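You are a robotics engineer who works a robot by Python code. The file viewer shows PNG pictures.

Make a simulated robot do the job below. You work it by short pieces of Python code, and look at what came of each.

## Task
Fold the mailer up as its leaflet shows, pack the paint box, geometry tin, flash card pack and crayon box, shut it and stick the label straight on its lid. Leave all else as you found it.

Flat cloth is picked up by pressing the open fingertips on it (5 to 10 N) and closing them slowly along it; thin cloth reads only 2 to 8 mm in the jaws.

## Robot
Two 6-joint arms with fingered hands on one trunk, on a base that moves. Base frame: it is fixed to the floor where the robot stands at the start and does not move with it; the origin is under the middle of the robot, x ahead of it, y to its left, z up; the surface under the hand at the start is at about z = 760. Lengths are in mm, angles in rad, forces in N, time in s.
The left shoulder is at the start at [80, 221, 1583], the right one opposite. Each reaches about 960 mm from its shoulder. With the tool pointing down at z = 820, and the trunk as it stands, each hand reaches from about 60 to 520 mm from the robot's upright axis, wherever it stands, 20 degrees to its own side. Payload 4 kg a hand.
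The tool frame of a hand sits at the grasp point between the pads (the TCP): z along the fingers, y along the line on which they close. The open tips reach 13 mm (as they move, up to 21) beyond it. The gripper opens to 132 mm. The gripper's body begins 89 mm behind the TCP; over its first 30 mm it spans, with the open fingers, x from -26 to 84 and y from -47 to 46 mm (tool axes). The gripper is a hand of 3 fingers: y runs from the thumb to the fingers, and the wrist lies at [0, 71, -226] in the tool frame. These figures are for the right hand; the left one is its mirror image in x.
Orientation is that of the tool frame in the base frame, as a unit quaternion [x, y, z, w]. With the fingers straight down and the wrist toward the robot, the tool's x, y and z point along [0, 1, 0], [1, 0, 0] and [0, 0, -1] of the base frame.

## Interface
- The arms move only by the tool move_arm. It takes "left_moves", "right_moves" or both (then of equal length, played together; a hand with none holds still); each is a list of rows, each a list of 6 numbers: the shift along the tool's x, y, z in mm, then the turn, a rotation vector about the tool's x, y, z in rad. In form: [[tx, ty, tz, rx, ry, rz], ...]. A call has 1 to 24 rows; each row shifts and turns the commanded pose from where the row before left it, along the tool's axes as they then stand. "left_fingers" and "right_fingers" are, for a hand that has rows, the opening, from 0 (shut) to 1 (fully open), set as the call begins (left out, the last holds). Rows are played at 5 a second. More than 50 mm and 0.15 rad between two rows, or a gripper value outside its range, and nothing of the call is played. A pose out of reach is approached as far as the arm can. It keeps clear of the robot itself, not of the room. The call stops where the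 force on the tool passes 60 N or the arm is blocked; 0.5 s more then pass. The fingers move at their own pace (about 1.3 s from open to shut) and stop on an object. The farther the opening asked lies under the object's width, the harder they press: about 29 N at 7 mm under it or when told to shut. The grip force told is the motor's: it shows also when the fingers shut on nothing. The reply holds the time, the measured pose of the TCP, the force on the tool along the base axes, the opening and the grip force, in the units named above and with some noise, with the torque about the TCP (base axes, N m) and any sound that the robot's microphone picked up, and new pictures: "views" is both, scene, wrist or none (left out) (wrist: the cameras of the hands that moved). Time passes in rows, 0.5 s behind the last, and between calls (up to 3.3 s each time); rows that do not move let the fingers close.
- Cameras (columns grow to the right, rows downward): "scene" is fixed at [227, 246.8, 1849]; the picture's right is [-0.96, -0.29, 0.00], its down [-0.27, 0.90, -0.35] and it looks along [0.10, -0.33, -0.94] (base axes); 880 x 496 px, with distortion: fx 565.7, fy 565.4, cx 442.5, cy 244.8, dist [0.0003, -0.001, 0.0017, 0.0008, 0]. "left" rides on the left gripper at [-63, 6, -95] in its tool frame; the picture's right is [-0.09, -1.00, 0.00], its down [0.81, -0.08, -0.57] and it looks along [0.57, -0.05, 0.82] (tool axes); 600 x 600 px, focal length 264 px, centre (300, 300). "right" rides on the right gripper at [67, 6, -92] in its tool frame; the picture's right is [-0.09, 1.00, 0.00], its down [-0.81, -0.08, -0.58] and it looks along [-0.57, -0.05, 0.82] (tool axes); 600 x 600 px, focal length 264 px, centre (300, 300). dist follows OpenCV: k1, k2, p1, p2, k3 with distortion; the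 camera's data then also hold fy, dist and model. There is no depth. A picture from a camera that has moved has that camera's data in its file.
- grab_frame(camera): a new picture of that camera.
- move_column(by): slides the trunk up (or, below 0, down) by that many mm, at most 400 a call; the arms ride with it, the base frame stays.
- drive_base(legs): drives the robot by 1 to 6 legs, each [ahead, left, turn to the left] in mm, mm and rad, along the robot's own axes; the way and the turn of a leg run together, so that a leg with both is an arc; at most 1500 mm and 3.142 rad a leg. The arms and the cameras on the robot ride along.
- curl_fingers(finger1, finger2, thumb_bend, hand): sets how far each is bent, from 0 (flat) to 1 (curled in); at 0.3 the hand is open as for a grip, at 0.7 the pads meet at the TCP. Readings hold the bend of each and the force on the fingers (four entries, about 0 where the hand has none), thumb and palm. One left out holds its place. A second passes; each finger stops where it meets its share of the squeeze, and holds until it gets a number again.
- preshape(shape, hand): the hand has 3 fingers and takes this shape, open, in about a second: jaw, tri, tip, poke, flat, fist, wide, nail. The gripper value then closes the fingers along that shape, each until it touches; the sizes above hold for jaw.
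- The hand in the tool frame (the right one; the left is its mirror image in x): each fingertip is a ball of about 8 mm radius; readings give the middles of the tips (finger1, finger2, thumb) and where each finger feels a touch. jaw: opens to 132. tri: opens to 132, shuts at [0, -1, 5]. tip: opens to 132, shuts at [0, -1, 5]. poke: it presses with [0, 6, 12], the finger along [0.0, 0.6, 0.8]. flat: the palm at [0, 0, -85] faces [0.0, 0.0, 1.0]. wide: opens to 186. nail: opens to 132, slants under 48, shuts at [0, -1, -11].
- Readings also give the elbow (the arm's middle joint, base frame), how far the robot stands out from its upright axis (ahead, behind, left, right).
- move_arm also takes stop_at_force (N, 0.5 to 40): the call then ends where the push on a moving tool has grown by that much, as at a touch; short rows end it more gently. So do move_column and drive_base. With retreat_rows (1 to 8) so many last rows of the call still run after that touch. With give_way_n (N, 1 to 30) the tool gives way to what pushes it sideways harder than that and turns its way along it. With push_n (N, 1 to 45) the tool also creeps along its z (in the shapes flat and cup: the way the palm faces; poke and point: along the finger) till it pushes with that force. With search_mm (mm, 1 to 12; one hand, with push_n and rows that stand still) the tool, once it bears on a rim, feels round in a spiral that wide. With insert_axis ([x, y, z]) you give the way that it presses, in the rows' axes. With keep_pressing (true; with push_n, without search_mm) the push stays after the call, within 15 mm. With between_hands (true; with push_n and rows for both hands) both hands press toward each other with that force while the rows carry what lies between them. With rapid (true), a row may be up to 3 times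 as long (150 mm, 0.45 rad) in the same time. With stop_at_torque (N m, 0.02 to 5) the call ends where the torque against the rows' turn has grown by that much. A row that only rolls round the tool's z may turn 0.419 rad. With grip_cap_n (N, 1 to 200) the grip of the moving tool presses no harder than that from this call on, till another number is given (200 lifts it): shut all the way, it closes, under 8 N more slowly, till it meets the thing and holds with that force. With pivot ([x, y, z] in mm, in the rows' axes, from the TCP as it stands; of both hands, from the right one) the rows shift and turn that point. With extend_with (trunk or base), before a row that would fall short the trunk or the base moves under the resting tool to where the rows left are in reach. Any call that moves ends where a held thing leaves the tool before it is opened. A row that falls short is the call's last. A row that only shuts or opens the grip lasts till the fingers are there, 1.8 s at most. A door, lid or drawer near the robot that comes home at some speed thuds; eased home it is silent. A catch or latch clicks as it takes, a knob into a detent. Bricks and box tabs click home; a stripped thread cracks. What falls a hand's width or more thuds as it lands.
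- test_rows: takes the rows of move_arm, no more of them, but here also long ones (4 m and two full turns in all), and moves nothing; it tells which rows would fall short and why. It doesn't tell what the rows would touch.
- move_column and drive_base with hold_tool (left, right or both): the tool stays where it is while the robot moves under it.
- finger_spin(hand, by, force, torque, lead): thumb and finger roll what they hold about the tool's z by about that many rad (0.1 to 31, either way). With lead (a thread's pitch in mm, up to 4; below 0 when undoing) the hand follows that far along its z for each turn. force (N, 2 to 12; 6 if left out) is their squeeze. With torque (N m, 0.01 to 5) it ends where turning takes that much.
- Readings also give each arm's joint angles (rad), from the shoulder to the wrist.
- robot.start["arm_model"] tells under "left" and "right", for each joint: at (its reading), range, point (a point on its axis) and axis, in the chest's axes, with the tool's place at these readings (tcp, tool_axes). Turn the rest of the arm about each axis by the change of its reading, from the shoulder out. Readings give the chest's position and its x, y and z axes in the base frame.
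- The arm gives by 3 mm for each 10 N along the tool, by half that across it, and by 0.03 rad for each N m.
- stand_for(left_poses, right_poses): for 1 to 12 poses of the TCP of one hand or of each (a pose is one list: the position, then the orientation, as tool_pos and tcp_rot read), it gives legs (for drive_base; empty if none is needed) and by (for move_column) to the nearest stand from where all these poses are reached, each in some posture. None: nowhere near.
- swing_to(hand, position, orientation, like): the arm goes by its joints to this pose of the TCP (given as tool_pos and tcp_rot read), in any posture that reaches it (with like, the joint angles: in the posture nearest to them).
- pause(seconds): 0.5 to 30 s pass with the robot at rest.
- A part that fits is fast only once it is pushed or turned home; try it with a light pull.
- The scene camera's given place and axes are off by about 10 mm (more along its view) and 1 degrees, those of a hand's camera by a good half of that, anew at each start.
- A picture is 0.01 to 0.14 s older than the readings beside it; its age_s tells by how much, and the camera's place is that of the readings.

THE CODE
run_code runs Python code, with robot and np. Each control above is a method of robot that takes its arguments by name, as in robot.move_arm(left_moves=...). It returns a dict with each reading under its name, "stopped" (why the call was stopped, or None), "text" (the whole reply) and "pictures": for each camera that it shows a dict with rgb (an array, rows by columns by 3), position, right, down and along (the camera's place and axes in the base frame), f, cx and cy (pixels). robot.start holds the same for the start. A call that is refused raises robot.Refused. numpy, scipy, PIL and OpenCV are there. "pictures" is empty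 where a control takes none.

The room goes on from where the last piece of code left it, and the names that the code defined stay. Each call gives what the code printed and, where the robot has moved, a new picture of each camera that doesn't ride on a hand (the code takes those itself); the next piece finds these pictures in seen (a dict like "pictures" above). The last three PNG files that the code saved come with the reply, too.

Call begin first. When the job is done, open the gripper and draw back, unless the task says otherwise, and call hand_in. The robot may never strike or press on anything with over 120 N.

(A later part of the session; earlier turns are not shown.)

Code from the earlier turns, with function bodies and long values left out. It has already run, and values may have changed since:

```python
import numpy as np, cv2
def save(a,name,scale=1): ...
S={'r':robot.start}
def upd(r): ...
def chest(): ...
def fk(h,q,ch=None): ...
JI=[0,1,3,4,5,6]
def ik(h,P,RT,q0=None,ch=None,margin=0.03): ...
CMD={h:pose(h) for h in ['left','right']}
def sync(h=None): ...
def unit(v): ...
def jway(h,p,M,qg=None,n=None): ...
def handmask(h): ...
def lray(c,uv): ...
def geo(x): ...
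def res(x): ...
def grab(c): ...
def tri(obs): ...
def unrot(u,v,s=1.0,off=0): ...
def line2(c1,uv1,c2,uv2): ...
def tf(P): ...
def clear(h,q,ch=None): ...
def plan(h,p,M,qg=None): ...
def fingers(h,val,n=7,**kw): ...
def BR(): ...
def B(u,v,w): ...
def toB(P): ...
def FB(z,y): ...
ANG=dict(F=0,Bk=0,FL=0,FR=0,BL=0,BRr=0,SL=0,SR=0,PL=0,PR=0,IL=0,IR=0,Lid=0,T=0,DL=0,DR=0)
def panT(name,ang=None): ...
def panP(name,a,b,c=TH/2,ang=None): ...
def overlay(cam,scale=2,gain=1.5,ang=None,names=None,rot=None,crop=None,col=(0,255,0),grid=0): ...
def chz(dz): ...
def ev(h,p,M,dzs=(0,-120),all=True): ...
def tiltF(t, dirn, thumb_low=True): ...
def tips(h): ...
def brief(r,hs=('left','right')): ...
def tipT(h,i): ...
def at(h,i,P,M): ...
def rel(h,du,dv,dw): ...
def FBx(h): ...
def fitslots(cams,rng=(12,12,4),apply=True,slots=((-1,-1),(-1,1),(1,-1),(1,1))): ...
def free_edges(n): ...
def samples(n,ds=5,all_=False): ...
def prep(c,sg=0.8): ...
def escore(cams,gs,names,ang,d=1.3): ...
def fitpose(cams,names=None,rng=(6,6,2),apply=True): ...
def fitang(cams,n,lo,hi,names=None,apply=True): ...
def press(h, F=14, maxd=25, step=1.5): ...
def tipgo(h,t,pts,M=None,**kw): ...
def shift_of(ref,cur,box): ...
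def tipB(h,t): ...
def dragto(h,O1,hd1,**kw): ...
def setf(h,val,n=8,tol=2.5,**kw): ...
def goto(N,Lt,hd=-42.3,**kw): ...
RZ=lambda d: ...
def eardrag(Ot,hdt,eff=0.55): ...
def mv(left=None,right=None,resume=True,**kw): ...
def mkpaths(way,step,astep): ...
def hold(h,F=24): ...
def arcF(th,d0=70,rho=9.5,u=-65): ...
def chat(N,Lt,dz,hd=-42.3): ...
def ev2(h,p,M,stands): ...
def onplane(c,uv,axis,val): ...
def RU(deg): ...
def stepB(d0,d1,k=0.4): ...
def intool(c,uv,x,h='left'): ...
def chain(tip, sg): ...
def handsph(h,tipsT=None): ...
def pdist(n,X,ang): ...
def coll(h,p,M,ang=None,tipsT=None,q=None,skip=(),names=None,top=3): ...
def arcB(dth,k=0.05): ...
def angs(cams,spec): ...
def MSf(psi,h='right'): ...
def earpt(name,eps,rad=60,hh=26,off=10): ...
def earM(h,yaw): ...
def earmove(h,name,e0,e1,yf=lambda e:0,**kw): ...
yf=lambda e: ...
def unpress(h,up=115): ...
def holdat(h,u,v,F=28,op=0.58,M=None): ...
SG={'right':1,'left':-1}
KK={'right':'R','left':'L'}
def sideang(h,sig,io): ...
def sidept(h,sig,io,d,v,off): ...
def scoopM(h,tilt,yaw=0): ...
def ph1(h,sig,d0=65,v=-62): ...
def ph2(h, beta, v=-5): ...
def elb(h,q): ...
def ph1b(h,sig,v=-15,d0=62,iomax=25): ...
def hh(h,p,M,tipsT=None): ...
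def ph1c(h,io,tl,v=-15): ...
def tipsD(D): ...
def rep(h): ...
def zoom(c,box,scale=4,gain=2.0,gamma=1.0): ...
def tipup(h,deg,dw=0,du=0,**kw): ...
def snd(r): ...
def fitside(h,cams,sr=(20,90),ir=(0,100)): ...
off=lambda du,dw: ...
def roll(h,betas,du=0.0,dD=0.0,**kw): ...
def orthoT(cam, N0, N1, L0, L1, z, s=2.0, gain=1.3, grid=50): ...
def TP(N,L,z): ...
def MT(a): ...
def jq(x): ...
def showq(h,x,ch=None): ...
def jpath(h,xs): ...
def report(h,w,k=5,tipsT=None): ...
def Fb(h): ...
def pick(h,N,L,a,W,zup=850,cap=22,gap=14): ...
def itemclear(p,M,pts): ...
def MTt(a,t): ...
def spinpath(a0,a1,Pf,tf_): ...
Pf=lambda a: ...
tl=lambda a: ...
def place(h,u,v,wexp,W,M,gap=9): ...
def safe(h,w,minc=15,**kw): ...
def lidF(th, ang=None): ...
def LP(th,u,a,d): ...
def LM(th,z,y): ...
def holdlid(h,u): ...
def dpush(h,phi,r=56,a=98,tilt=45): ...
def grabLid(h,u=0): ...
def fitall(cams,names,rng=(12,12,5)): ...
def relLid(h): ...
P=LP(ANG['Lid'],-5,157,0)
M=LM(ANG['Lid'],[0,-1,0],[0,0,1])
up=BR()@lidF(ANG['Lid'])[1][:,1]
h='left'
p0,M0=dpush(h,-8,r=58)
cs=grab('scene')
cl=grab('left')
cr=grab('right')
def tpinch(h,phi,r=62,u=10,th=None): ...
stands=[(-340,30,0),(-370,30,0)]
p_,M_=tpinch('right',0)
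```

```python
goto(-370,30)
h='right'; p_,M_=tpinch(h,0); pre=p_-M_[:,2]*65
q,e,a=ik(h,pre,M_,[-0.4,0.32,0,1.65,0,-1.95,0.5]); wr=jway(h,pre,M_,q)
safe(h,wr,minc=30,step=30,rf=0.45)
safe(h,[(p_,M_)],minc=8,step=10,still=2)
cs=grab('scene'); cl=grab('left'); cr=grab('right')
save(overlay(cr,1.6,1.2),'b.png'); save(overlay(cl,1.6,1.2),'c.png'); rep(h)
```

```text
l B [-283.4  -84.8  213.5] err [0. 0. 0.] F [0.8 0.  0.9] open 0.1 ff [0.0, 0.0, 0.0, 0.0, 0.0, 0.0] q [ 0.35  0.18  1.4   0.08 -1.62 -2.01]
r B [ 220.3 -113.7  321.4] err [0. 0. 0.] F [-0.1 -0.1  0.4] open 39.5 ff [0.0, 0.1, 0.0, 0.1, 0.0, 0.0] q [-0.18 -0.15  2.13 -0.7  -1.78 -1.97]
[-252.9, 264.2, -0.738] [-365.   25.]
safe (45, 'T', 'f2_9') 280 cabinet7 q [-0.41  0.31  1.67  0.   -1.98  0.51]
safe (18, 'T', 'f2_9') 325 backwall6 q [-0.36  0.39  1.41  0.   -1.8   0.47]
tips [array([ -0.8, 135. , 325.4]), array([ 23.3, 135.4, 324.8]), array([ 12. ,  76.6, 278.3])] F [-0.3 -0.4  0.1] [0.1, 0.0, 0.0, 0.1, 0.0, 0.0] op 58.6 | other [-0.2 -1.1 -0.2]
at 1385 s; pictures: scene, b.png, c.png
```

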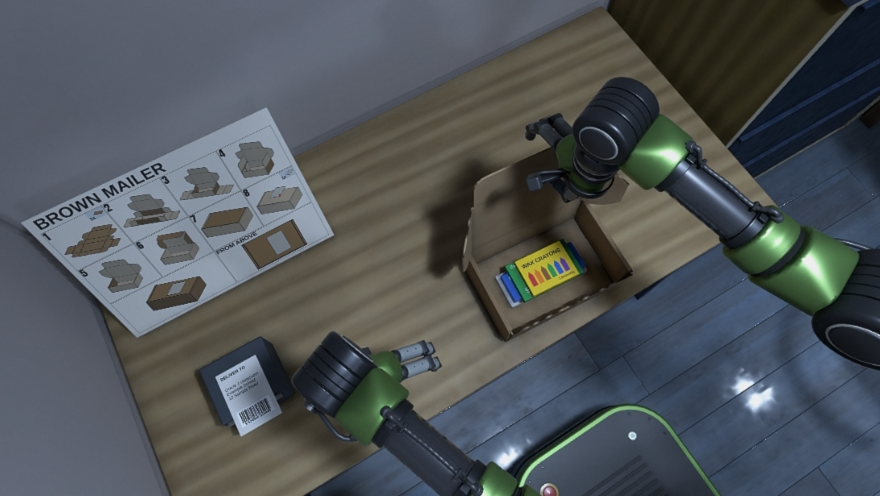

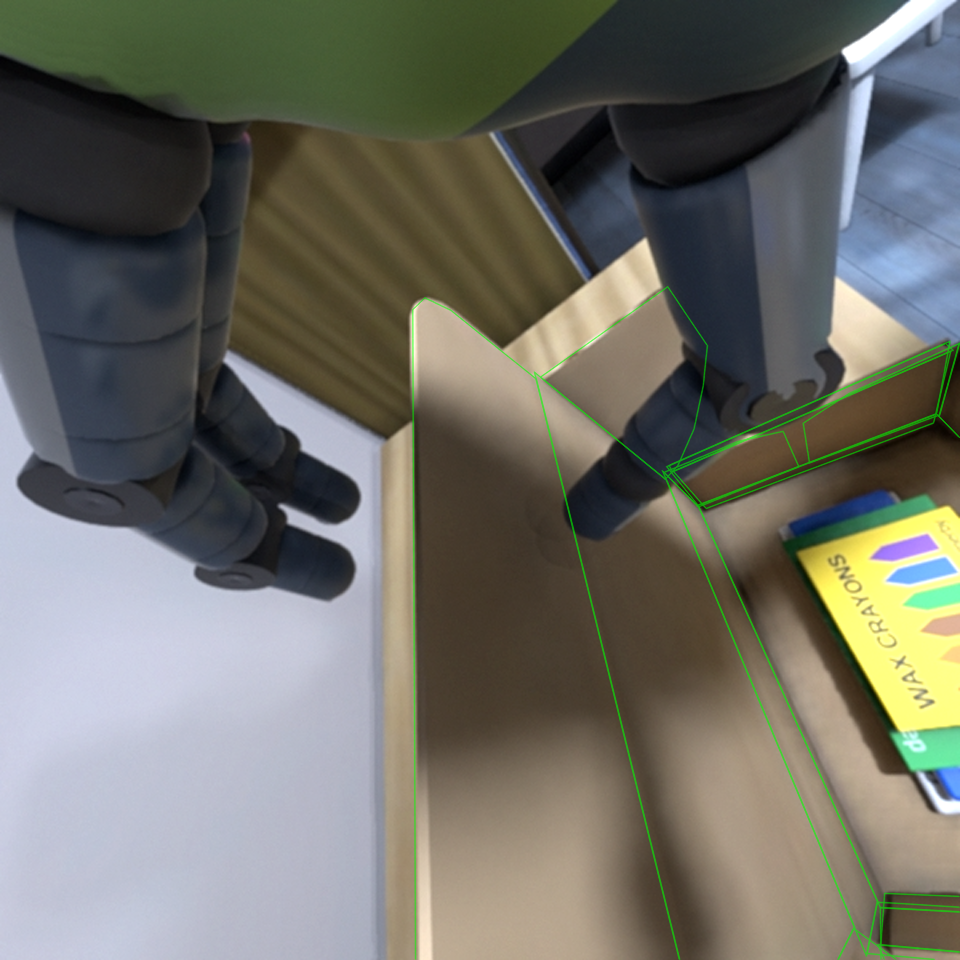

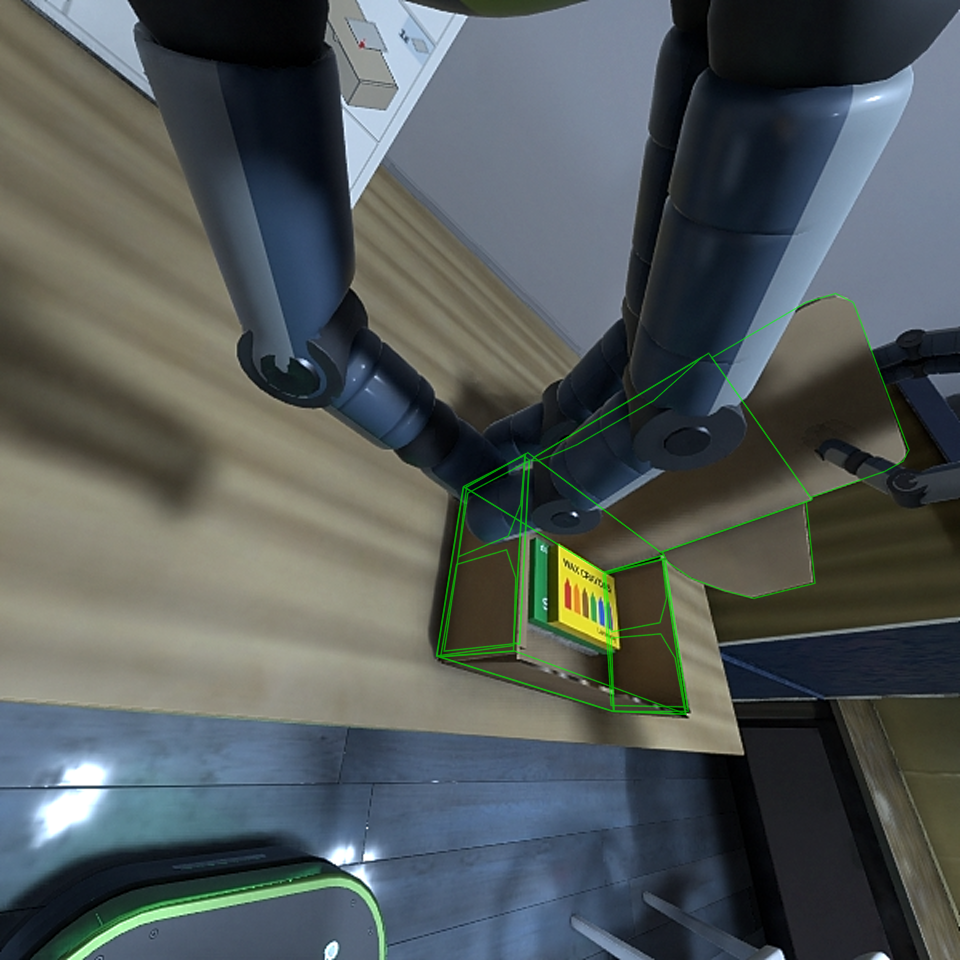

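```python
def fit2(cams,names,a,ra,b,rb,st=(1.,2.),apply=True):
    best=[]; gs=[prep(c,1.0) for c in cams]
    for x in np.arange(ra[0],ra[1],st[0]):
        for y in np.arange(rb[0],rb[1],st[1]):
            best.append((round(float(escore(cams,gs,names,dict(ANG,**{a:x,b:y}),1.6)),1),float(x),float(y)))
    best.sort(reverse=True); print(best[:3])
    if apply: ANG[a],ANG[b]=best[0][1:]
TH0=ANG['Lid']
mv(right=[tpinch(h,6,th=TH0)],step=4,quiet=True)
setf(h,0.0,grip_cap_n=12); rep(h)
for ph in (14,22,30,38):
    mv(right=[tpinch(h,ph,th=TH0+1)],step=3,quiet=True,still=2,rs=False); print(ph,end=' '); rep(h)
cs=grab('scene'); cl=grab('left'); cr=grab('right')
fit2([cs,cl,cr],['Lid','T','DR'],'Lid',(-5,15),'T',(0,50))
save(overlay(cr,1.6,1.2),'b.png'); save(overlay(cl,1.6,1.2),'c.png')
```

```text
fingers right 4.4 12.2 [5.3, 5.4, 0.1, 0.1, 11.4, 0.1]
tips [array([ -1.5, 105.8, 307.1]), array([ 23.3, 106.9, 306.4]), array([ 10.7,  91.1, 295.9])] F [-0.8 -0.3  0.8] [5.3, 5.4, 0.1, 0.1, 11.4, 0.1] op 4.4 | other [-0.1 -0.  -1.1]
14 tips [array([ -2.1,  94.3, 308.5]), array([ 22.7,  94.5, 308.2]), array([ 10.2,  79.1, 297.1])] F [ 0.1 -0.5 -0.5] [4.0, 5.7, 0.0, 0.1, 9.9, 0.0] op 4.3 | other [-0.2  0.1 -0.2]
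22 tips [array([ -2.3,  85.3, 307.2]), array([ 22.2,  85. , 307.4]), array([ 10.1,  71.5, 296.8])] F [ 0.2 -0.8  2.9] [4.4, 5.7, 0.1, 0.0, 9.9, 0.0] op 4.0 | other [ 0.1 -0.5  0.2]
30 tips [array([ -1.6,  78.8, 304.8]), array([ 22.8,  79.4, 306.6]), array([ 10.1,  65.2, 294. ])] F [2.  0.6 4.4] [4.7, 5.9, 0.0, 0.1, 10.4, 0.0] op 4.1 | other [-0.3 -0.1  0.2]
38 tips [array([ -1.1,  70.5, 303. ]), array([ 23.3,  71. , 304.7]), array([ 11.2,  57.7, 293. ])] F [ 2.  -1.1  8.5] [5.7, 6.8, 0.1, 0.0, 11.6, 0.0] op 4.1 | other [-0.1  0.1  0.9]
[(235.0, 6.0, 8.0), (233.6, 6.0, 6.0), (228.8, 5.0, 10.0)]
at 1398 s; pictures: scene, b.png, c.png
```

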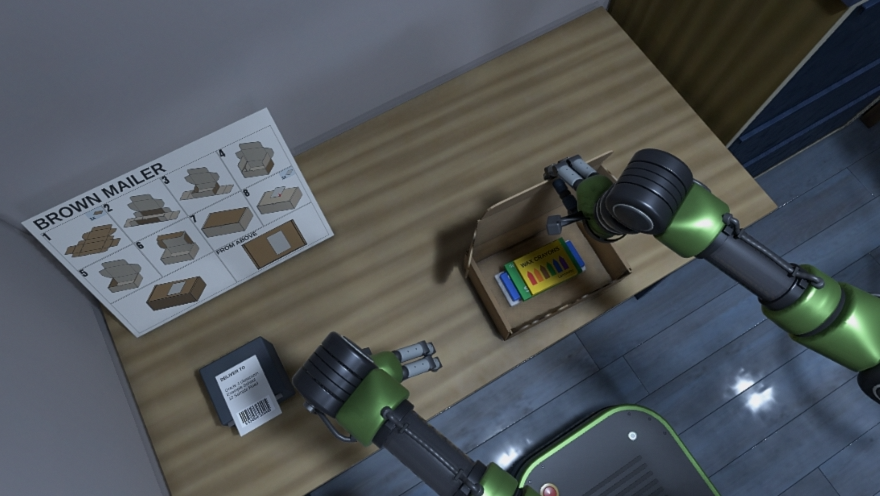

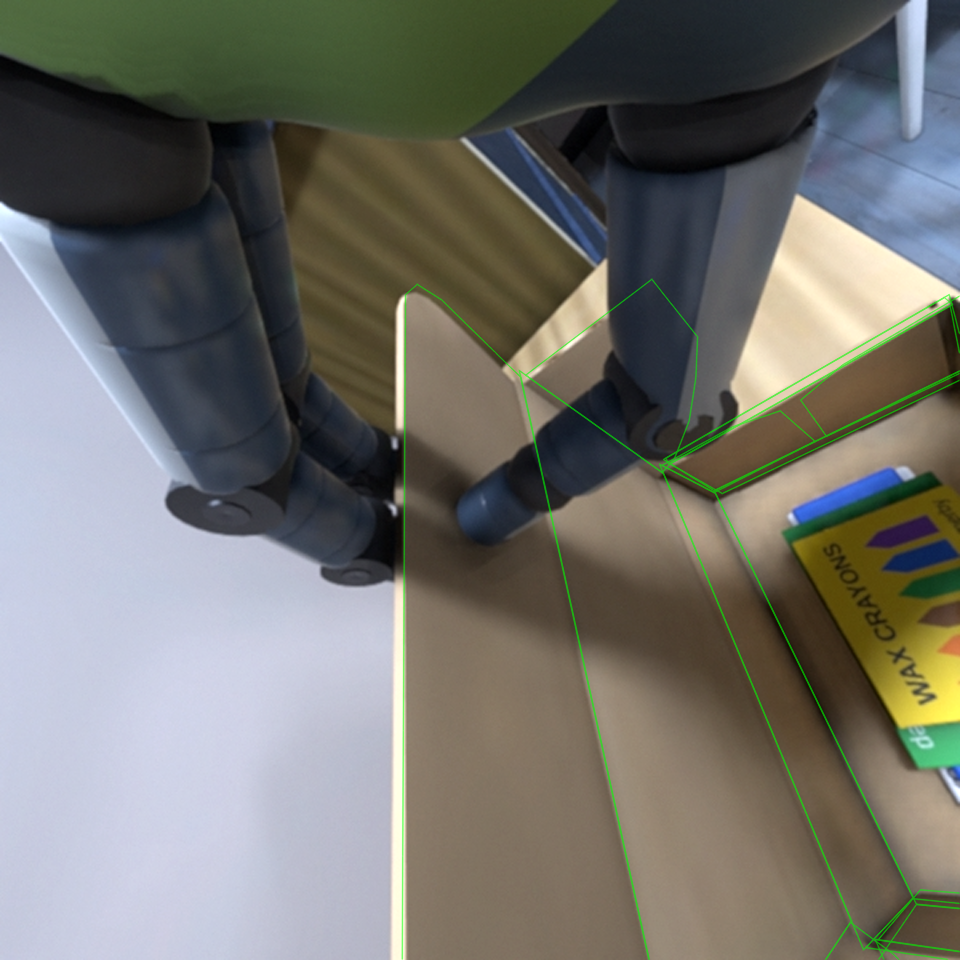

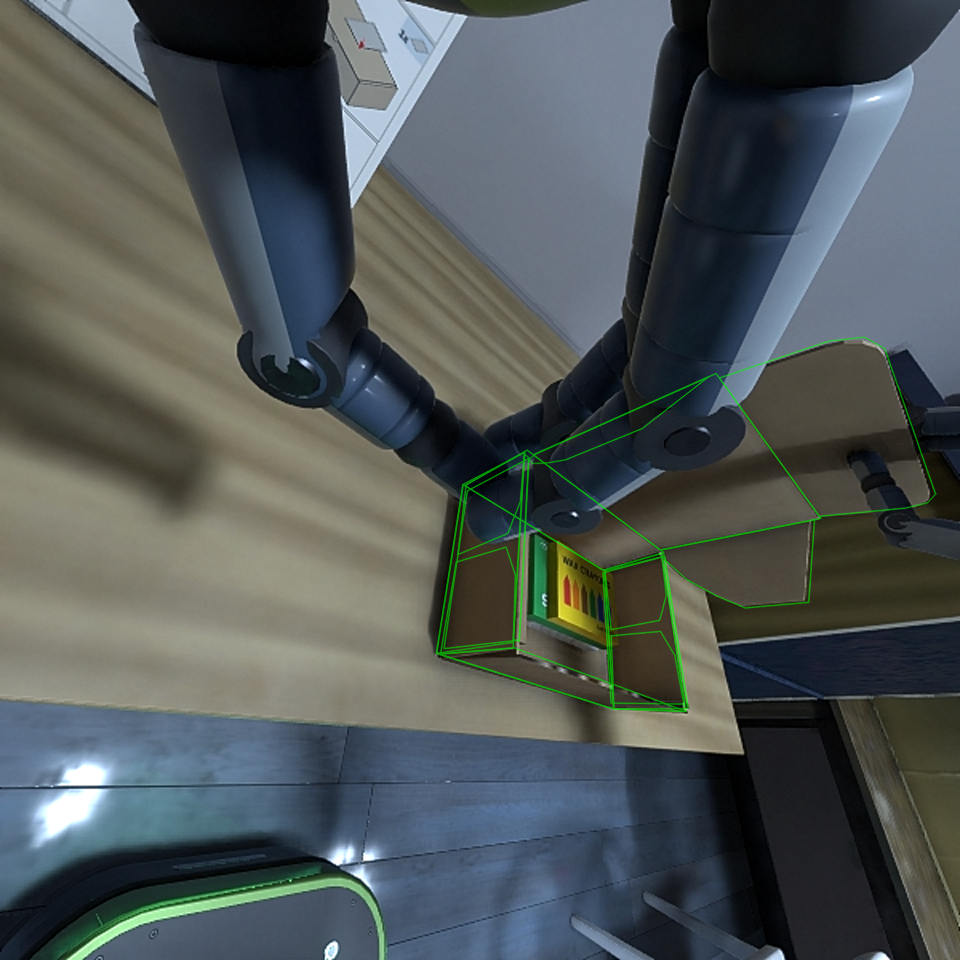

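```python
r=upd(robot.move_arm(right_moves=[[0]*6]*5,right_fingers=0.0,grip_cap_n=26)); rep(h)
for ph in (43,48,54,60):
    mv(right=[tpinch(h,ph,th=TH0+1)],step=3,quiet=True,still=2,rs=False); print(ph,end=' '); rep(h)
    if FBx(h)[2]>20: break
cs=grab('scene'); cl=grab('left'); cr=grab('right')
fit2([cs,cl,cr],['Lid','T','DR'],'Lid',(-5,15),'T',(10,80))
save(overlay(cr,1.6,1.2),'b.png'); save(overlay(cl,1.6,1.2),'c.png')
```

```text
tips [array([ -1.5,  68.7, 300.5]), array([ 22.3,  69.2, 301.5]), array([ 10.3,  56.4, 292.5])] F [ 2.1 -0.8  7.3] [11.5, 12.6, 0.1, 0.0, 23.4, 0.2] op 4.8 | other [0.5 1.2 0.2]
43 tips [array([ -2.3,  63.8, 300. ]), array([ 21.5,  64.1, 301.2]), array([  9.5,  51.7, 291.7])] F [ 1.9 -0.7 10.8] [12.2, 12.5, 0.1, 0.0, 22.9, 0.1] op 4.8 | other [ 1.4 -0.3 -0.1]
48 tips [array([ -0.7,  58.8, 296.8]), array([ 23.1,  59.1, 297.9]), array([ 10.9,  48.1, 288.2])] F [ 1.5 -2.4 13.3] [14.1, 13.9, 0.0, 0.0, 25.1, 0.0] op 3.7 | other [0.7 0.2 0.6]
54 tips [array([ -1. ,  54.6, 294.1]), array([ 22.7,  53.8, 292.9]), array([ 11.2,  44.9, 284.1])] F [ 2.5 -2.9 11.1] [13.6, 13.4, 0.0, 0.1, 21.9, 0.0] op 4.1 | other [ 0.6  0.2 -0.2]
60 tips [array([ -3. ,  50.1, 284.3]), array([ 22.6,  48.8, 284.7]), array([  9.5,  40.2, 273.1])] F [ 3.3 -2.   7.9] [12.8, 13.1, 0.0, 0.0, 20.7, 0.1] op 4.0 | other [ 0.1  0.2 -0.5]
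[(243.9, 1.0, 52.0), (238.4, 2.0, 50.0), (234.2, 0.0, 54.0)]
at 1404 s; pictures: scene, b.png, c.png
```

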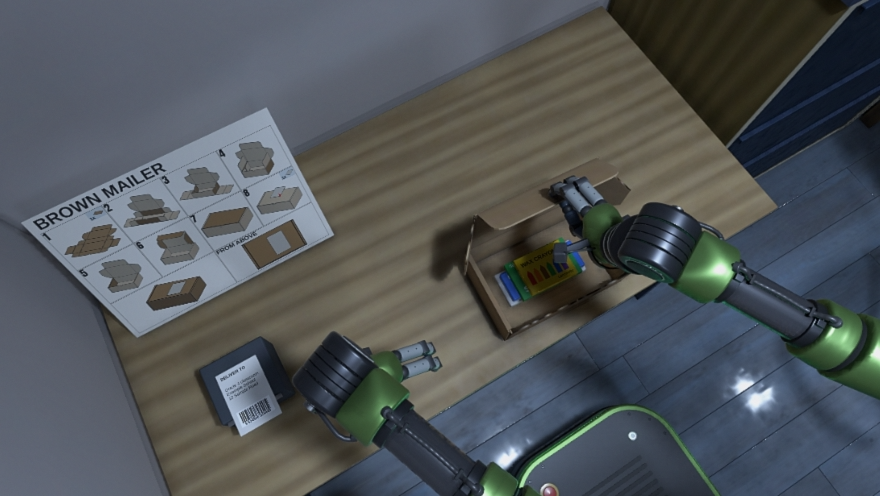

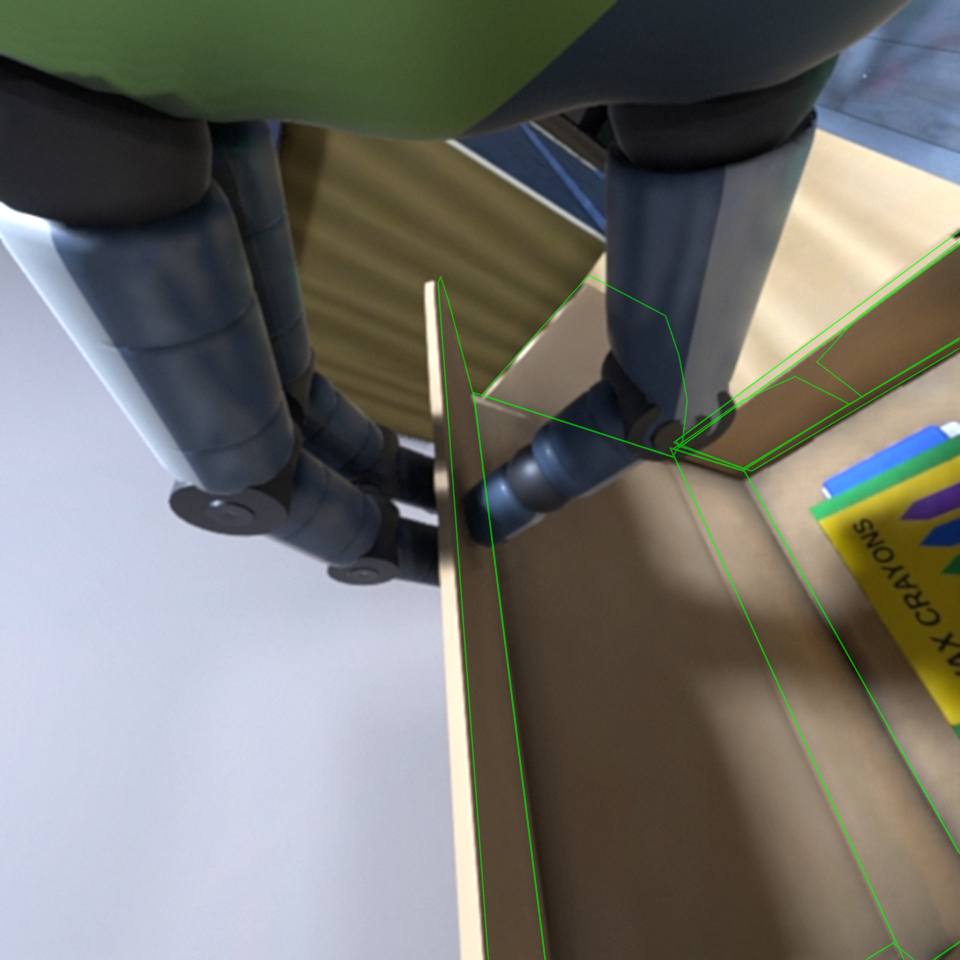

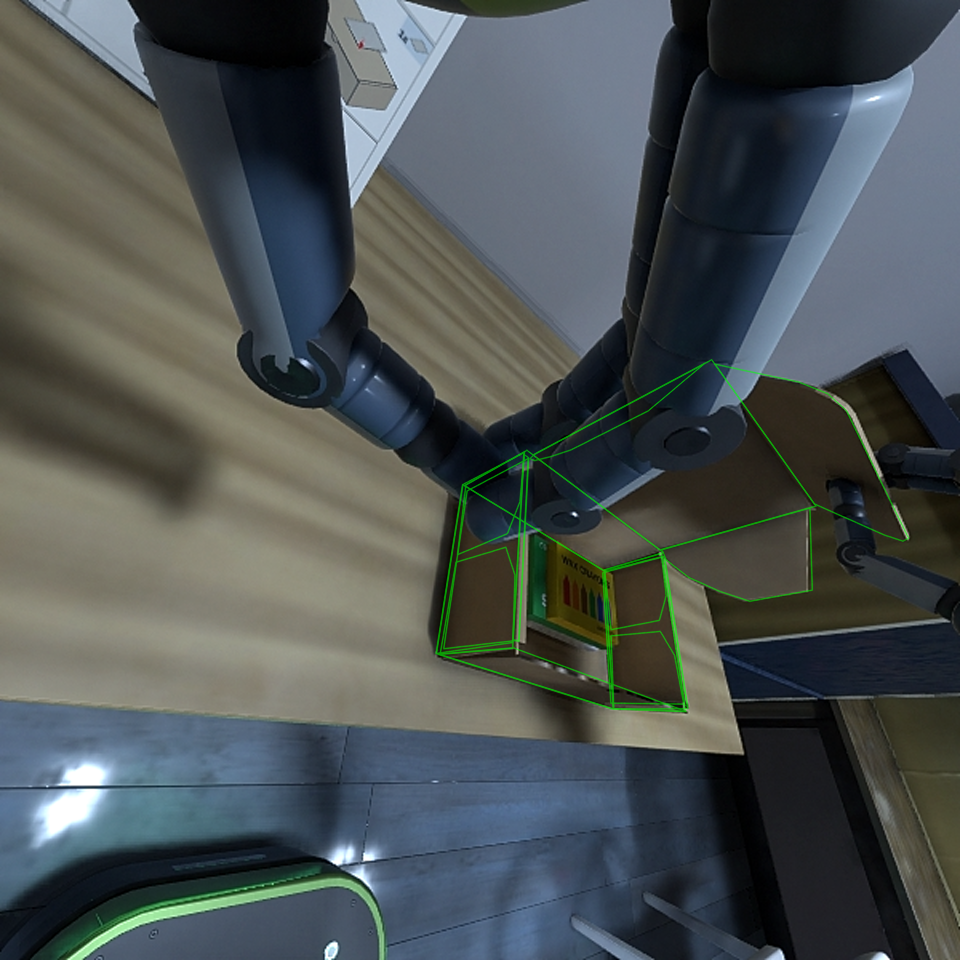

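```python
r=upd(robot.move_arm(right_moves=[[0]*6]*3,right_fingers=0.0,grip_cap_n=14))
for ph in (68,76,84,92,98):
    mv(right=[tpinch(h,ph,th=TH0+1)],step=3,quiet=True,still=2,rs=False); print(ph,end=' '); rep(h)
    if FBx(h)[2]>20: break
cs=grab('scene'); cl=grab('left'); cr=grab('right')
fit2([cs,cl,cr],['Lid','T','DR'],'Lid',(-5,12),'T',(70,115))
save(overlay(cr,1.6,1.2),'b.png'); save(overlay(cl,1.6,1.2),'c.png')
```

```text
68 tips [array([ -0.7,  44.3, 279.3]), array([ 24.1,  45.1, 278.8]), array([ 11.4,  38.1, 265.5])] F [ 0.6 -1.1  6.4] [7.9, 7.8, 0.0, 0.0, 10.8, 0.0] op 4.5 | other [ 0.4 -0.5 -0.2]
76 tips [array([ -2.1,  40.9, 271.3]), array([ 22.7,  41.6, 270.9]), array([ 10. ,  35.6, 257.1])] F [ 1.7 -1.3  4.2] [7.2, 7.3, 0.0, 0.1, 9.6, 0.0] op 3.8 | other [ 0.4  0.2 -0.2]
84 tips [array([ -1.5,  38.5, 260. ]), array([ 21.7,  38.8, 259.4]), array([ 10.6,  34.4, 245.3])] F [ 2.5 -0.9  4.4] [6.9, 6.9, 0.1, 0.0, 9.7, 0.0] op 3.2 | other [-0.8  0.   0.3]
92 tips [array([ -2. ,  36.4, 251.8]), array([ 21.2,  36.8, 251.3]), array([ 10.2,  33.4, 236.9])] F [1.8 0.1 5. ] [7.2, 7.5, 0.0, 0.0, 9.7, 0.0] op 3.3 | other [-0.4  0.6  0.7]
98 tips [array([ -2. ,  36.4, 245.1]), array([ 21.9,  36.4, 245.2]), array([ 10.3,  33.2, 230.8])] F [ 1.6 -0.4  5.1] [7.7, 8.0, 0.0, 0.0, 10.3, 0.0] op 2.8 | other [0.1 0.2 0. ]
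[(217.6, -1.0, 100.0), (217.1, 0.0, 98.0), (211.7, 0.0, 100.0)]
at 1412 s; pictures: scene, b.png, c.png
```

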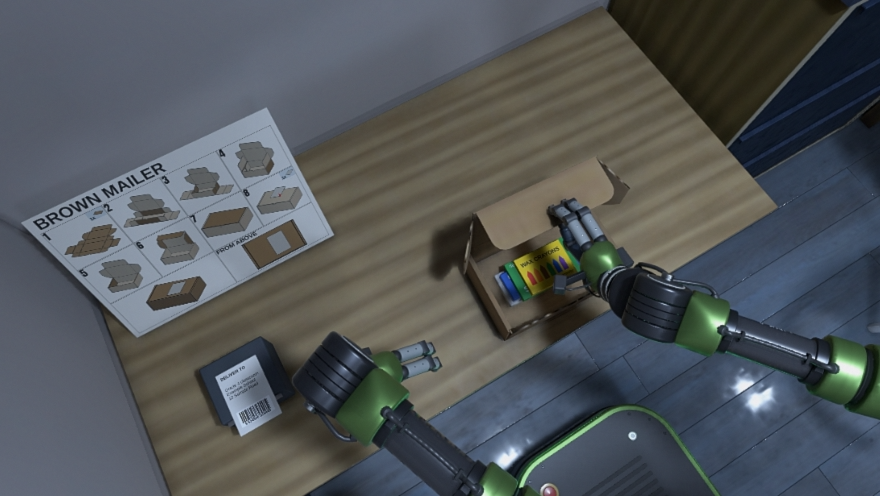

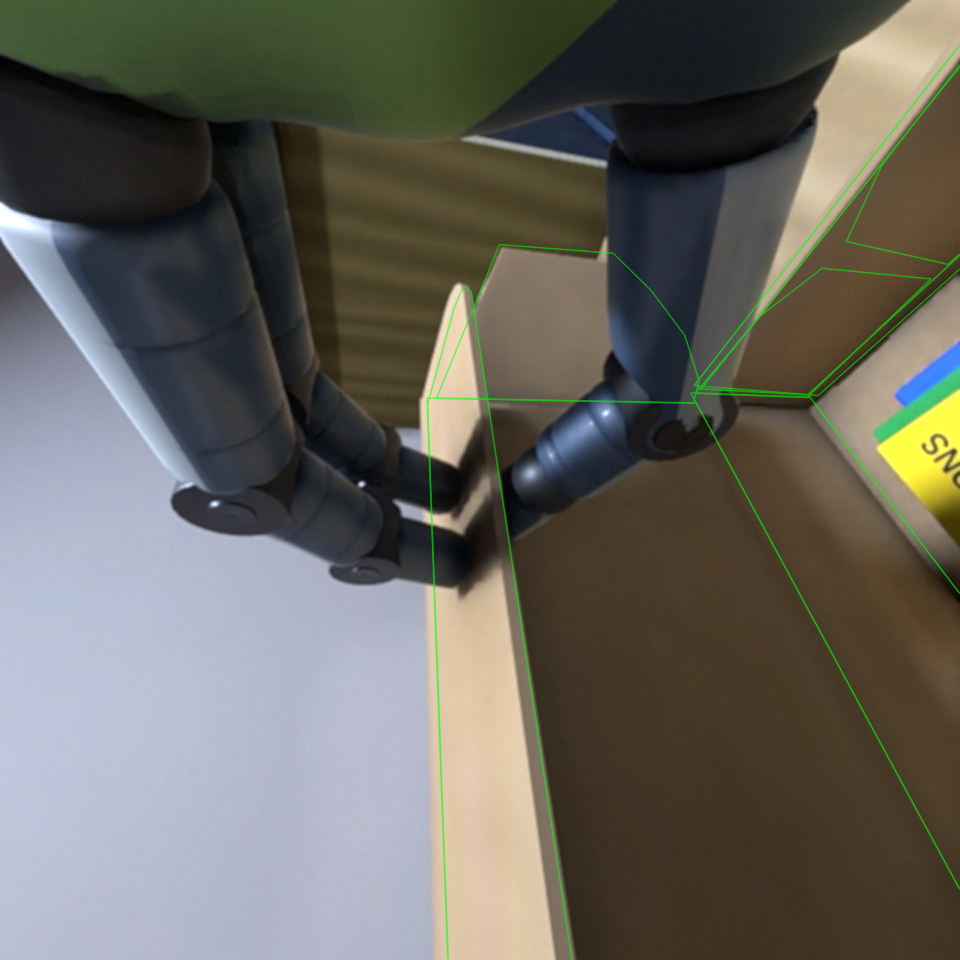

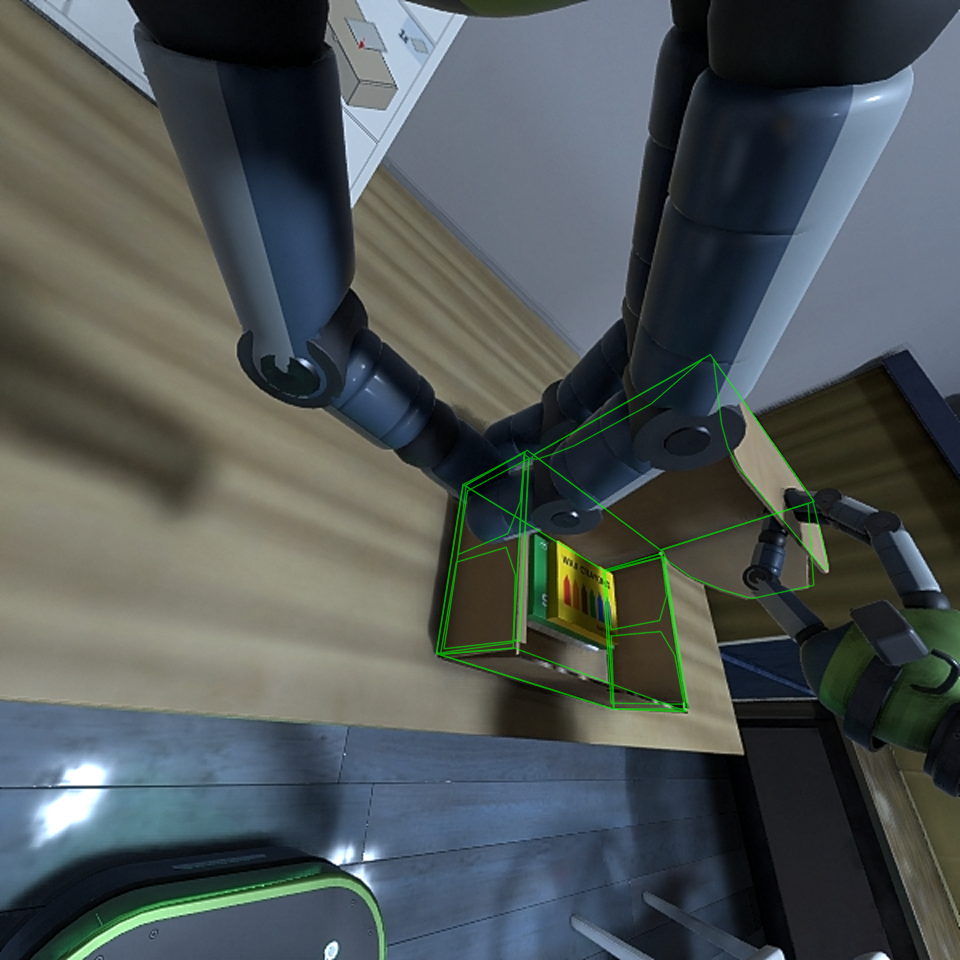

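```python
for ph in (88,80,73,66):
    mv(right=[tpinch(h,ph,th=TH0+1)],step=4,quiet=True,still=3,rs=False); print(ph,FBx(h).round(1))
    if FBx(h)[2]<0.6: break
setf(h,0.3); sync(h)
p_,M_=CMD[h]; mv(right=[p_-M_[:,2]*60],step=15,quiet=True)
safe(h,[(B(120,-110,330),M_)],still=2)
cs=grab('scene'); cl=grab('left'); cr=grab('right')
fit2([cs,cl,cr],['Lid','T','DR'],'Lid',(-5,12),'T',(50,90))
fitpose([cs,cr],names=['base','SL','SR','F','DL','DR','T'],rng=(3,3,1))
save(overlay(cs,4,1.5,crop=(420,80,700,360)),'a.png'); save(overlay(cr,1.6,1.2),'b.png')
```

```text
88 [ 1.4 -0.6  1.8]
80 [ 1.4 -0.3  0.9]
73 [2.1 1.1 0. ]
fingers right 38.0 0.1 [0.0, 0.0, 0.0, 0.0, 0.0, 0.0]
safe (58, 'T', 'th_9') 285 table4 q [-0.56 -0.49  2.2  -0.29 -1.33  0.67]
[(225.9, -2.0, 68.0), (225.5, -3.0, 70.0), (217.9, -2.0, 66.0)]
pose fit [-0.24 -1.67  1.76] [ 136.9 -120.6  759. ] -46.18
at 1421 s; pictures: scene, a.png, b.png
```

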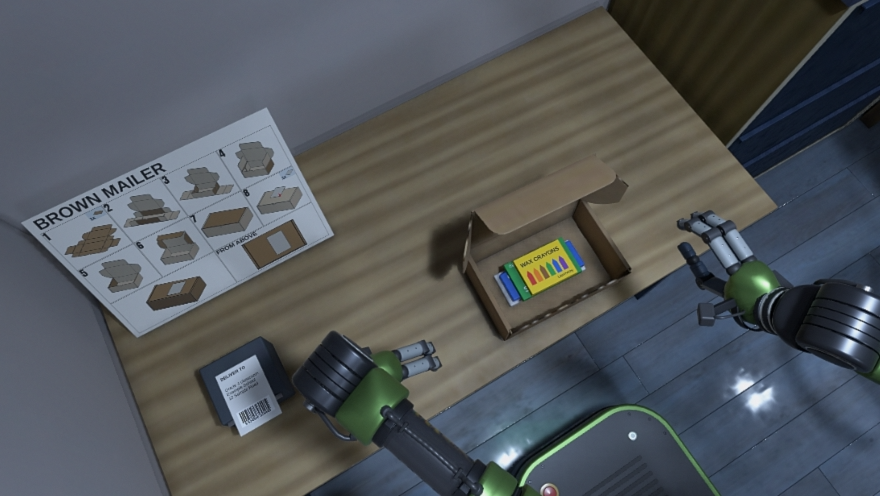

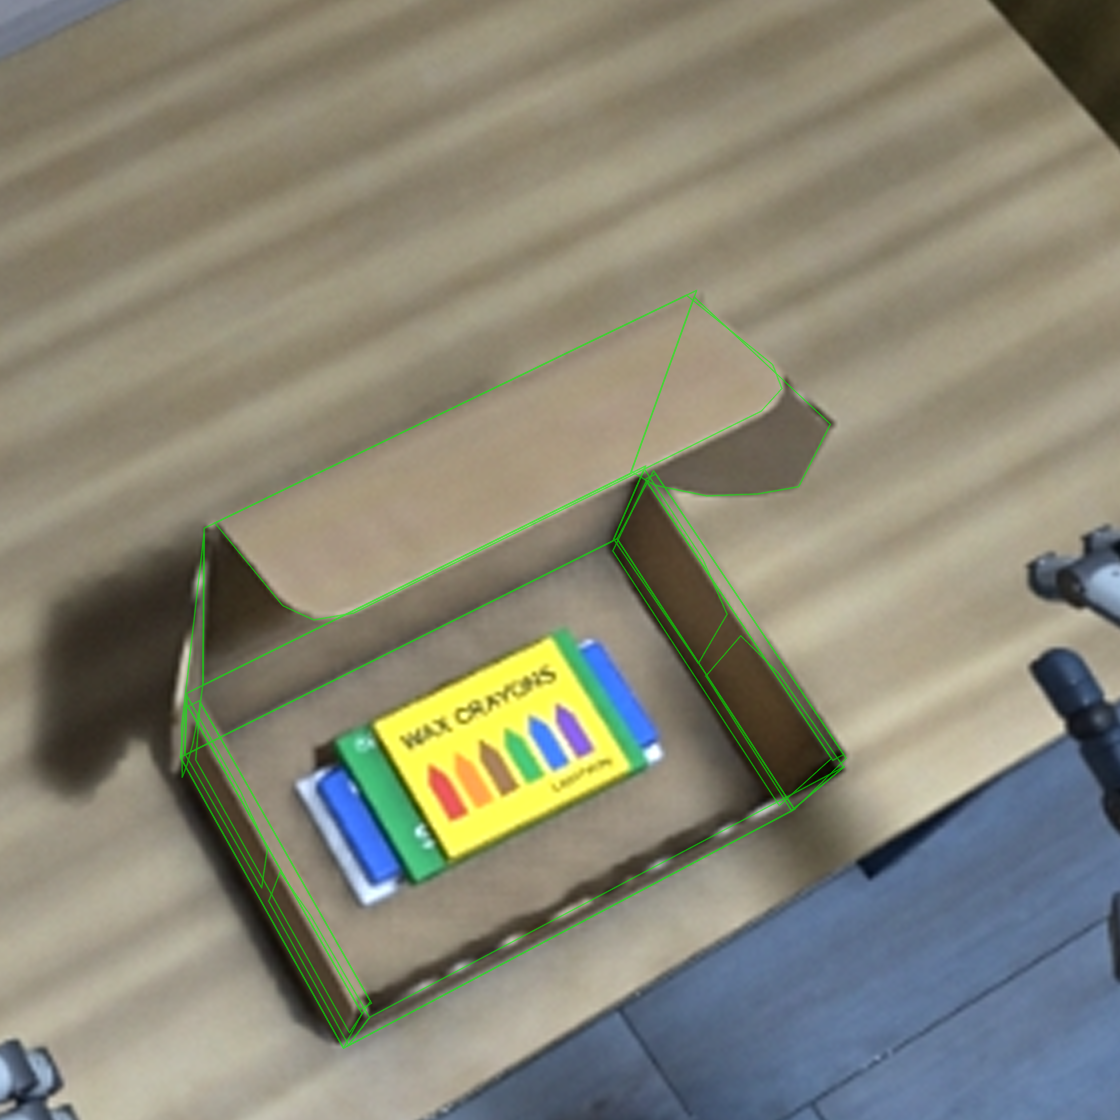

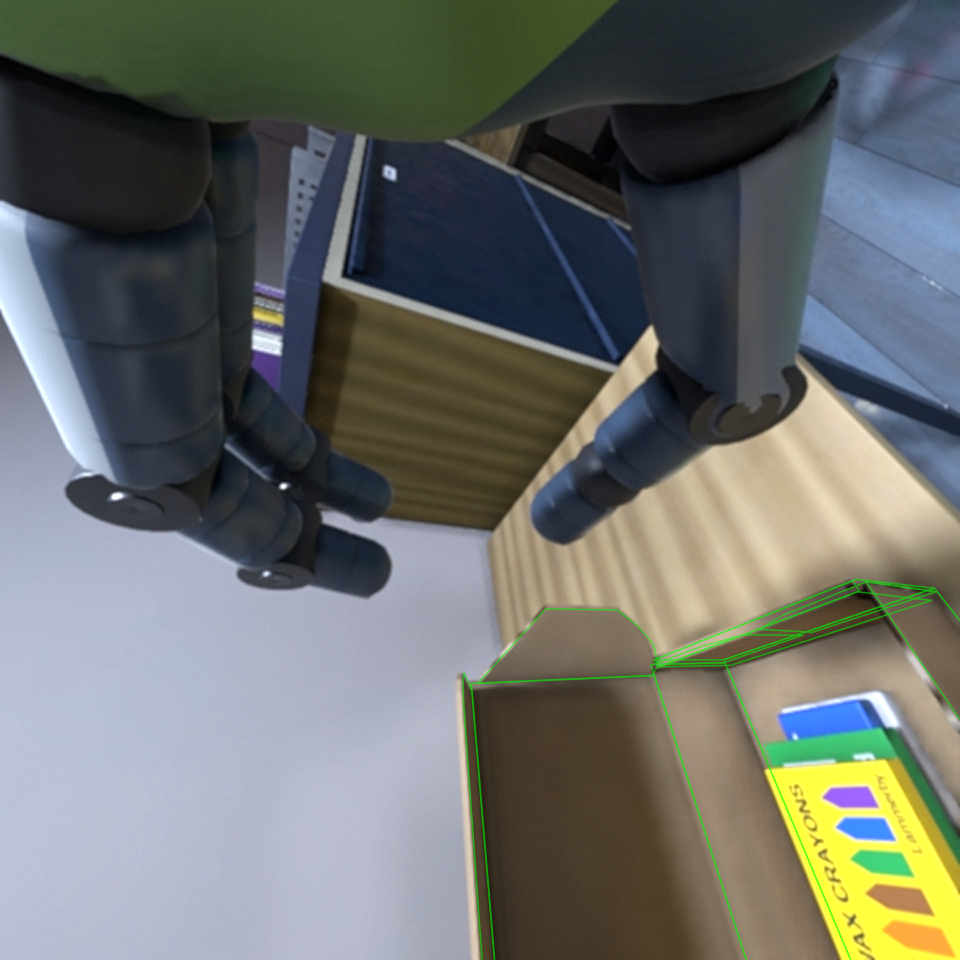

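```python
DC=74.0
def corner(h,th,phi,a=116,r=52,beta=12,tg=0.0,fg=0.0,up=0.0,lag=0.0):
    # right-side geometry in the lid frame (u,a,d), mirrored for the left hand
    f=np.radians(phi); o=9.3+fg
    Pf=np.array([117+r*np.cos(f)+o*np.sin(f),a,r*np.sin(f)-o*np.cos(f)])
    z=unit(np.array([-np.sin(np.radians(beta)),-np.cos(np.radians(beta)),np.sin(np.radians(lag))]))
    dT=-9.3-tg; Dd=np.hypot(DC,12)
    # thumb point: d=dT, (Pf-Pt).z=0, |Pf-Pt|=Dd
    dd=Pf[2]-dT
    def g(du): da=-(du*z[0]+dd*z[2])/z[1]; return np.array([du,da,dd])
    from scipy.optimize import brentq
    du=brentq(lambda x:np.linalg.norm(g(x))-Dd,0,Dd); e=unit(g(du)); x0=np.cross(e,z); s_=12/Dd
    y=e*np.sqrt(1-s_*s_)+x0*s_; x=np.cross(y,z)
    tcp=Pf-(-12*x+(DC/2-0.5)*y+5*z)-z*up; m=np.array([SG[h],1,1])
    return LP(th,*(tcp*m)),LM(th,z*m,y*m)
TD=tipsD(DC)
def chk(h,th,phi,st=None,**kw):
    p,M=corner(h,th,phi,**kw); k='D'+KK[h]; an=dict(ANG,Lid=th); an[k]=max(phi,ANG[k]) if not kw.get('up') else ANG[k]
    tt=[[SG[h]*t[0],t[1],t[2]] for t in TD]
    ch=chat(*st) if st else None
    q,e,a=ik(h,p,M,[0,0.2,0,1.4,0.5,-1.2,2.2],ch); el=(fk(h,q,ch)[2][3]-(ch or chest())[0])@(ch or chest())[1]
    print(h[0],th,phi,toB(p).round(),round(e,1),q[JI].round(2),el[:2].round(),round(clear(h,q,ch)[0]),coll(h,p,M,an,tt,q if st is None else None,skip=('th_9','f2_9'),top=3))
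for st in [(-330,10,0),(-330,10,-100)]:
  for h in ('right','left'):
    ph0=ANG['D'+KK[h]]
    chk(h,-2,ph0,st,up=70,tg=6,fg=6); chk(h,-2,ph0,st,tg=6,fg=6); chk(h,-2,92,st); chk(h,28,92,st); chk(h,56,92,st)
```

```text
r -2 67.0 [147.  92. 279.] 0.0 [ 0.08  0.27  1.45  0.72 -1.32  2.31] [ 215. -232.] 215 [(42, 'T', 'th_8'), (43, 'Lid', 'th_8'), (48, 'DR', 'th_8')]
r -2 67.0 [133.  86. 210.] 0.0 [ 0.05  0.27  1.26  0.76 -1.15  2.2 ] [ 214. -227.] 230 [(8, 'Lid', 'th_8'), (9, 'DR', 'f2_8'), (14, 'T', 'th_6')]
r -2 92 [109.  78. 210.] 0.0 [-0.02  0.23  1.32  0.69 -1.08  2.36] [ 201. -219.] 259 [(3, 'Lid', 'th_8'), (5, 'DR', 'f2_8'), (9, 'T', 'th_6')]
r 28 92 [109.  16. 190.] 0.0 [-0.06 -0.18  1.59  1.08 -0.6   1.71] [  47. -223.] 233 [(3, 'Lid', 'th_8'), (5, 'DR', 'f2_8'), (9, 'T', 'th_6')]
r 56 92 [109. -25. 145.] 0.0 [-0.13 -0.27  1.24  2.43 -0.71  0.08] [  16. -229.] 155 [(3, 'Lid', 'th_8'), (5, 'DR', 'f2_8'), (9, 'T', 'th_6')]
l -2 54.5 [-151.   97.  279.] 0.0 [ 0.04  0.41  1.24  0.82 -1.43  2.05] [262. 229.] 305 [(43, 'T', 'th_8'), (44, 'Lid', 'th_8'), (49, 'DL', 'th_8')]
l -2 54.5 [-136.   91.  211.] 0.0 [ 0.02  0.42  1.04  0.85 -1.27  1.92] [264. 224.] 264 [(8, 'Lid', 'th_8'), (9, 'DL', 'f2_8'), (12, 'T', 'th_6')]
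l -2 92 [-109.   78.  210.] 0.0 [-0.05  0.32  1.19  0.73 -1.11  2.25] [231. 212.] 264 [(3, 'Lid', 'th_8'), (5, 'DL', 'f2_8'), (9, 'T', 'th_6')]
l 28 92 [-109.   16.  190.] 0.0 [-0.05 -0.11  1.52  1.14 -0.74  1.61] [ 75. 221.] 233 [(3, 'Lid', 'th_8'), (5, 'DL', 'f2_8'), (9, 'T', 'th_6')]
l 56 92 [-109.  -25.  145.] 0.0 [-0.04 -0.2   1.18  2.17 -0.85  0.27] [ 39. 222.] 155 [(3, 'Lid', 'th_8'), (5, 'DL', 'f2_8'), (9, 'T', 'th_6')]
r -2 67.0 [147.  92. 279.] 0.0 [ 0.08  0.32  1.68  0.7  -1.53  2.49] [ 232. -233.] 215 [(42, 'T', 'th_8'), (43, 'Lid', 'th_8'), (48, 'DR', 'th_8')]
r -2 67.0 [133.  86. 210.] 0.0 [ 0.05  0.27  1.55  0.7  -1.37  2.4 ] [ 213. -227.] 230 [(8, 'Lid', 'th_8'), (9, 'DR', 'f2_8'), (14, 'T', 'th_6')]
r -2 92 [109.  78. 210.] 0.0 [-0.02  0.24  1.6   0.62 -1.31  2.55] [ 202. -219.] 259 [(3, 'Lid', 'th_8'), (5, 'DR', 'f2_8'), (9, 'T', 'th_6')]
r 28 92 [109.  16. 190.] 0.0 [-0.06 -0.21  1.91  0.8  -0.78  2.08] [  35. -224.] 233 [(3, 'Lid', 'th_8'), (5, 'DR', 'f2_8'), (9, 'T', 'th_6')]
r 56 92 [109. -25. 145.] 0.0 [-0.13 -0.42  1.68  2.1  -0.52  0.48] [ -38. -236.] 155 [(3, 'Lid', 'th_8'), (5, 'DR', 'f2_8'), (9, 'T', 'th_6')]
l -2 54.5 [-151.   97.  279.] 0.0 [ 0.04  0.45  1.49  0.81 -1.61  2.25] [273. 229.] 305 [(43, 'T', 'th_8'), (44, 'Lid', 'th_8'), (49, 'DL', 'th_8')]
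l -2 54.5 [-136.   91.  211.] 0.0 [ 0.02  0.39  1.36  0.81 -1.48  2.15] [257. 224.] 264 [(8, 'Lid', 'th_8'), (9, 'DL', 'f2_8'), (12, 'T', 'th_6')]
l -2 92 [-109.   78.  210.] 0.0 [-0.05  0.31  1.49  0.67 -1.34  2.45] [229. 212.] 264 [(3, 'Lid', 'th_8'), (5, 'DL', 'f2_8'), (9, 'T', 'th_6')]
l 28 92 [-109.   16.  190.] 0.0 [-0.05 -0.14  1.85  0.9  -0.89  1.96] [ 63. 221.] 233 [(3, 'Lid', 'th_8'), (5, 'DL', 'f2_8'), (9, 'T', 'th_6')]
l 56 92 [-109.  -25.  145.] 0.0 [-0.04 -0.35  1.64  1.88 -0.71  0.67] [-15. 224.] 155 [(3, 'Lid', 'th_8'), (5, 'DL', 'f2_8'), (9, 'T', 'th_6')]
at 1421 s; pictures: none, as the robot has not moved
```

```python
goto(-330,10)
W_={}
for h in ('right','left'):
    ph0=ANG['D'+KK[h]]; p,M=corner(h,-2,ph0,up=90,tg=6,fg=8); p=p+BR()@np.array([SG[h]*110,-70,0])
    q,e,a=ik(h,p,M,[0.2,0.1,0,1.6,0.7,-1.4,2.2]); W_[h]=jway(h,p,M,q); print(h,q[JI].round(2)); report(h,W_[h],5)
```

```text
l B [-273.7  -44.3  215.8] err [0. 0. 0.] F [-0.6 -0.  -0.5] open 0.1 ff [0.0, 0.0, 0.0, 0.0, 0.0, 0.0] q [ 0.35  0.18  1.4   0.08 -1.62 -2.01]
r B [129.4 -79.4 330.6] err [0. 0. 0.] F [-0.6  0.3  0.9] open 38.2 ff [0.1, 0.0, 0.0, 0.0, 0.0, 0.0] q [-0.56 -0.5   2.21 -0.29 -1.33  0.67]
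[-245.1, 233.2, -0.736] [-338.    8.]
right [ 0.36  0.15  1.68  0.8  -1.6   2.18]
[ 104. -133.] 1077 [(103, 'T', 'f1_9')] 312 table4 [ -37. -283.]
[ 138. -188.] 1026 [(68, 'DR', 'th_9')] 272 cabinet6 [  28. -231.]
[ 164. -226.] 1017 [(58, 'T', 'th_4')] 229 cabinet6 [ 108. -225.]
[ 188. -261.] 1057 [(116, 'DR', 'th_9')] 113 cabinet2 [ 167. -254.]
left [ 0.29  0.31  1.47  0.86 -1.7   1.97]
[169. 275.] 979 [(110, 'DL', 'f2_9')] 242 table4 [180. 257.]
[229. 267.] 1000 [(90, 'DL', 'f1_9')] 256 table4 [185. 258.]
[278. 277.] 1020 [(115, 'DL', 'f1_9')] 271 table4 [191. 259.]
[307. 298.] 1032 [(140, 'DL', 'th_4')] 208 leaflet6 [197. 260.]
[315. 318.] 1035 [(143, 'DL', 'th_4')] 202 leaflet6 [202. 261.]
[304. 326.] 1033 [(142, 'DL', 'th_4')] 222 leaflet6 [208. 262.]
[279. 317.] 1033 [(138, 'DL', 'th_4')] 264 leaflet6 [213. 262.]
[248. 290.] 1044 [(133, 'DL', 'th_7')] 319 leaflet6 [219. 263.]
[229. 266.] 1058 [(122, 'DL', 'th_9')] 339 leftwall2 [222. 263.]
at 1423 s; pictures: scene
```

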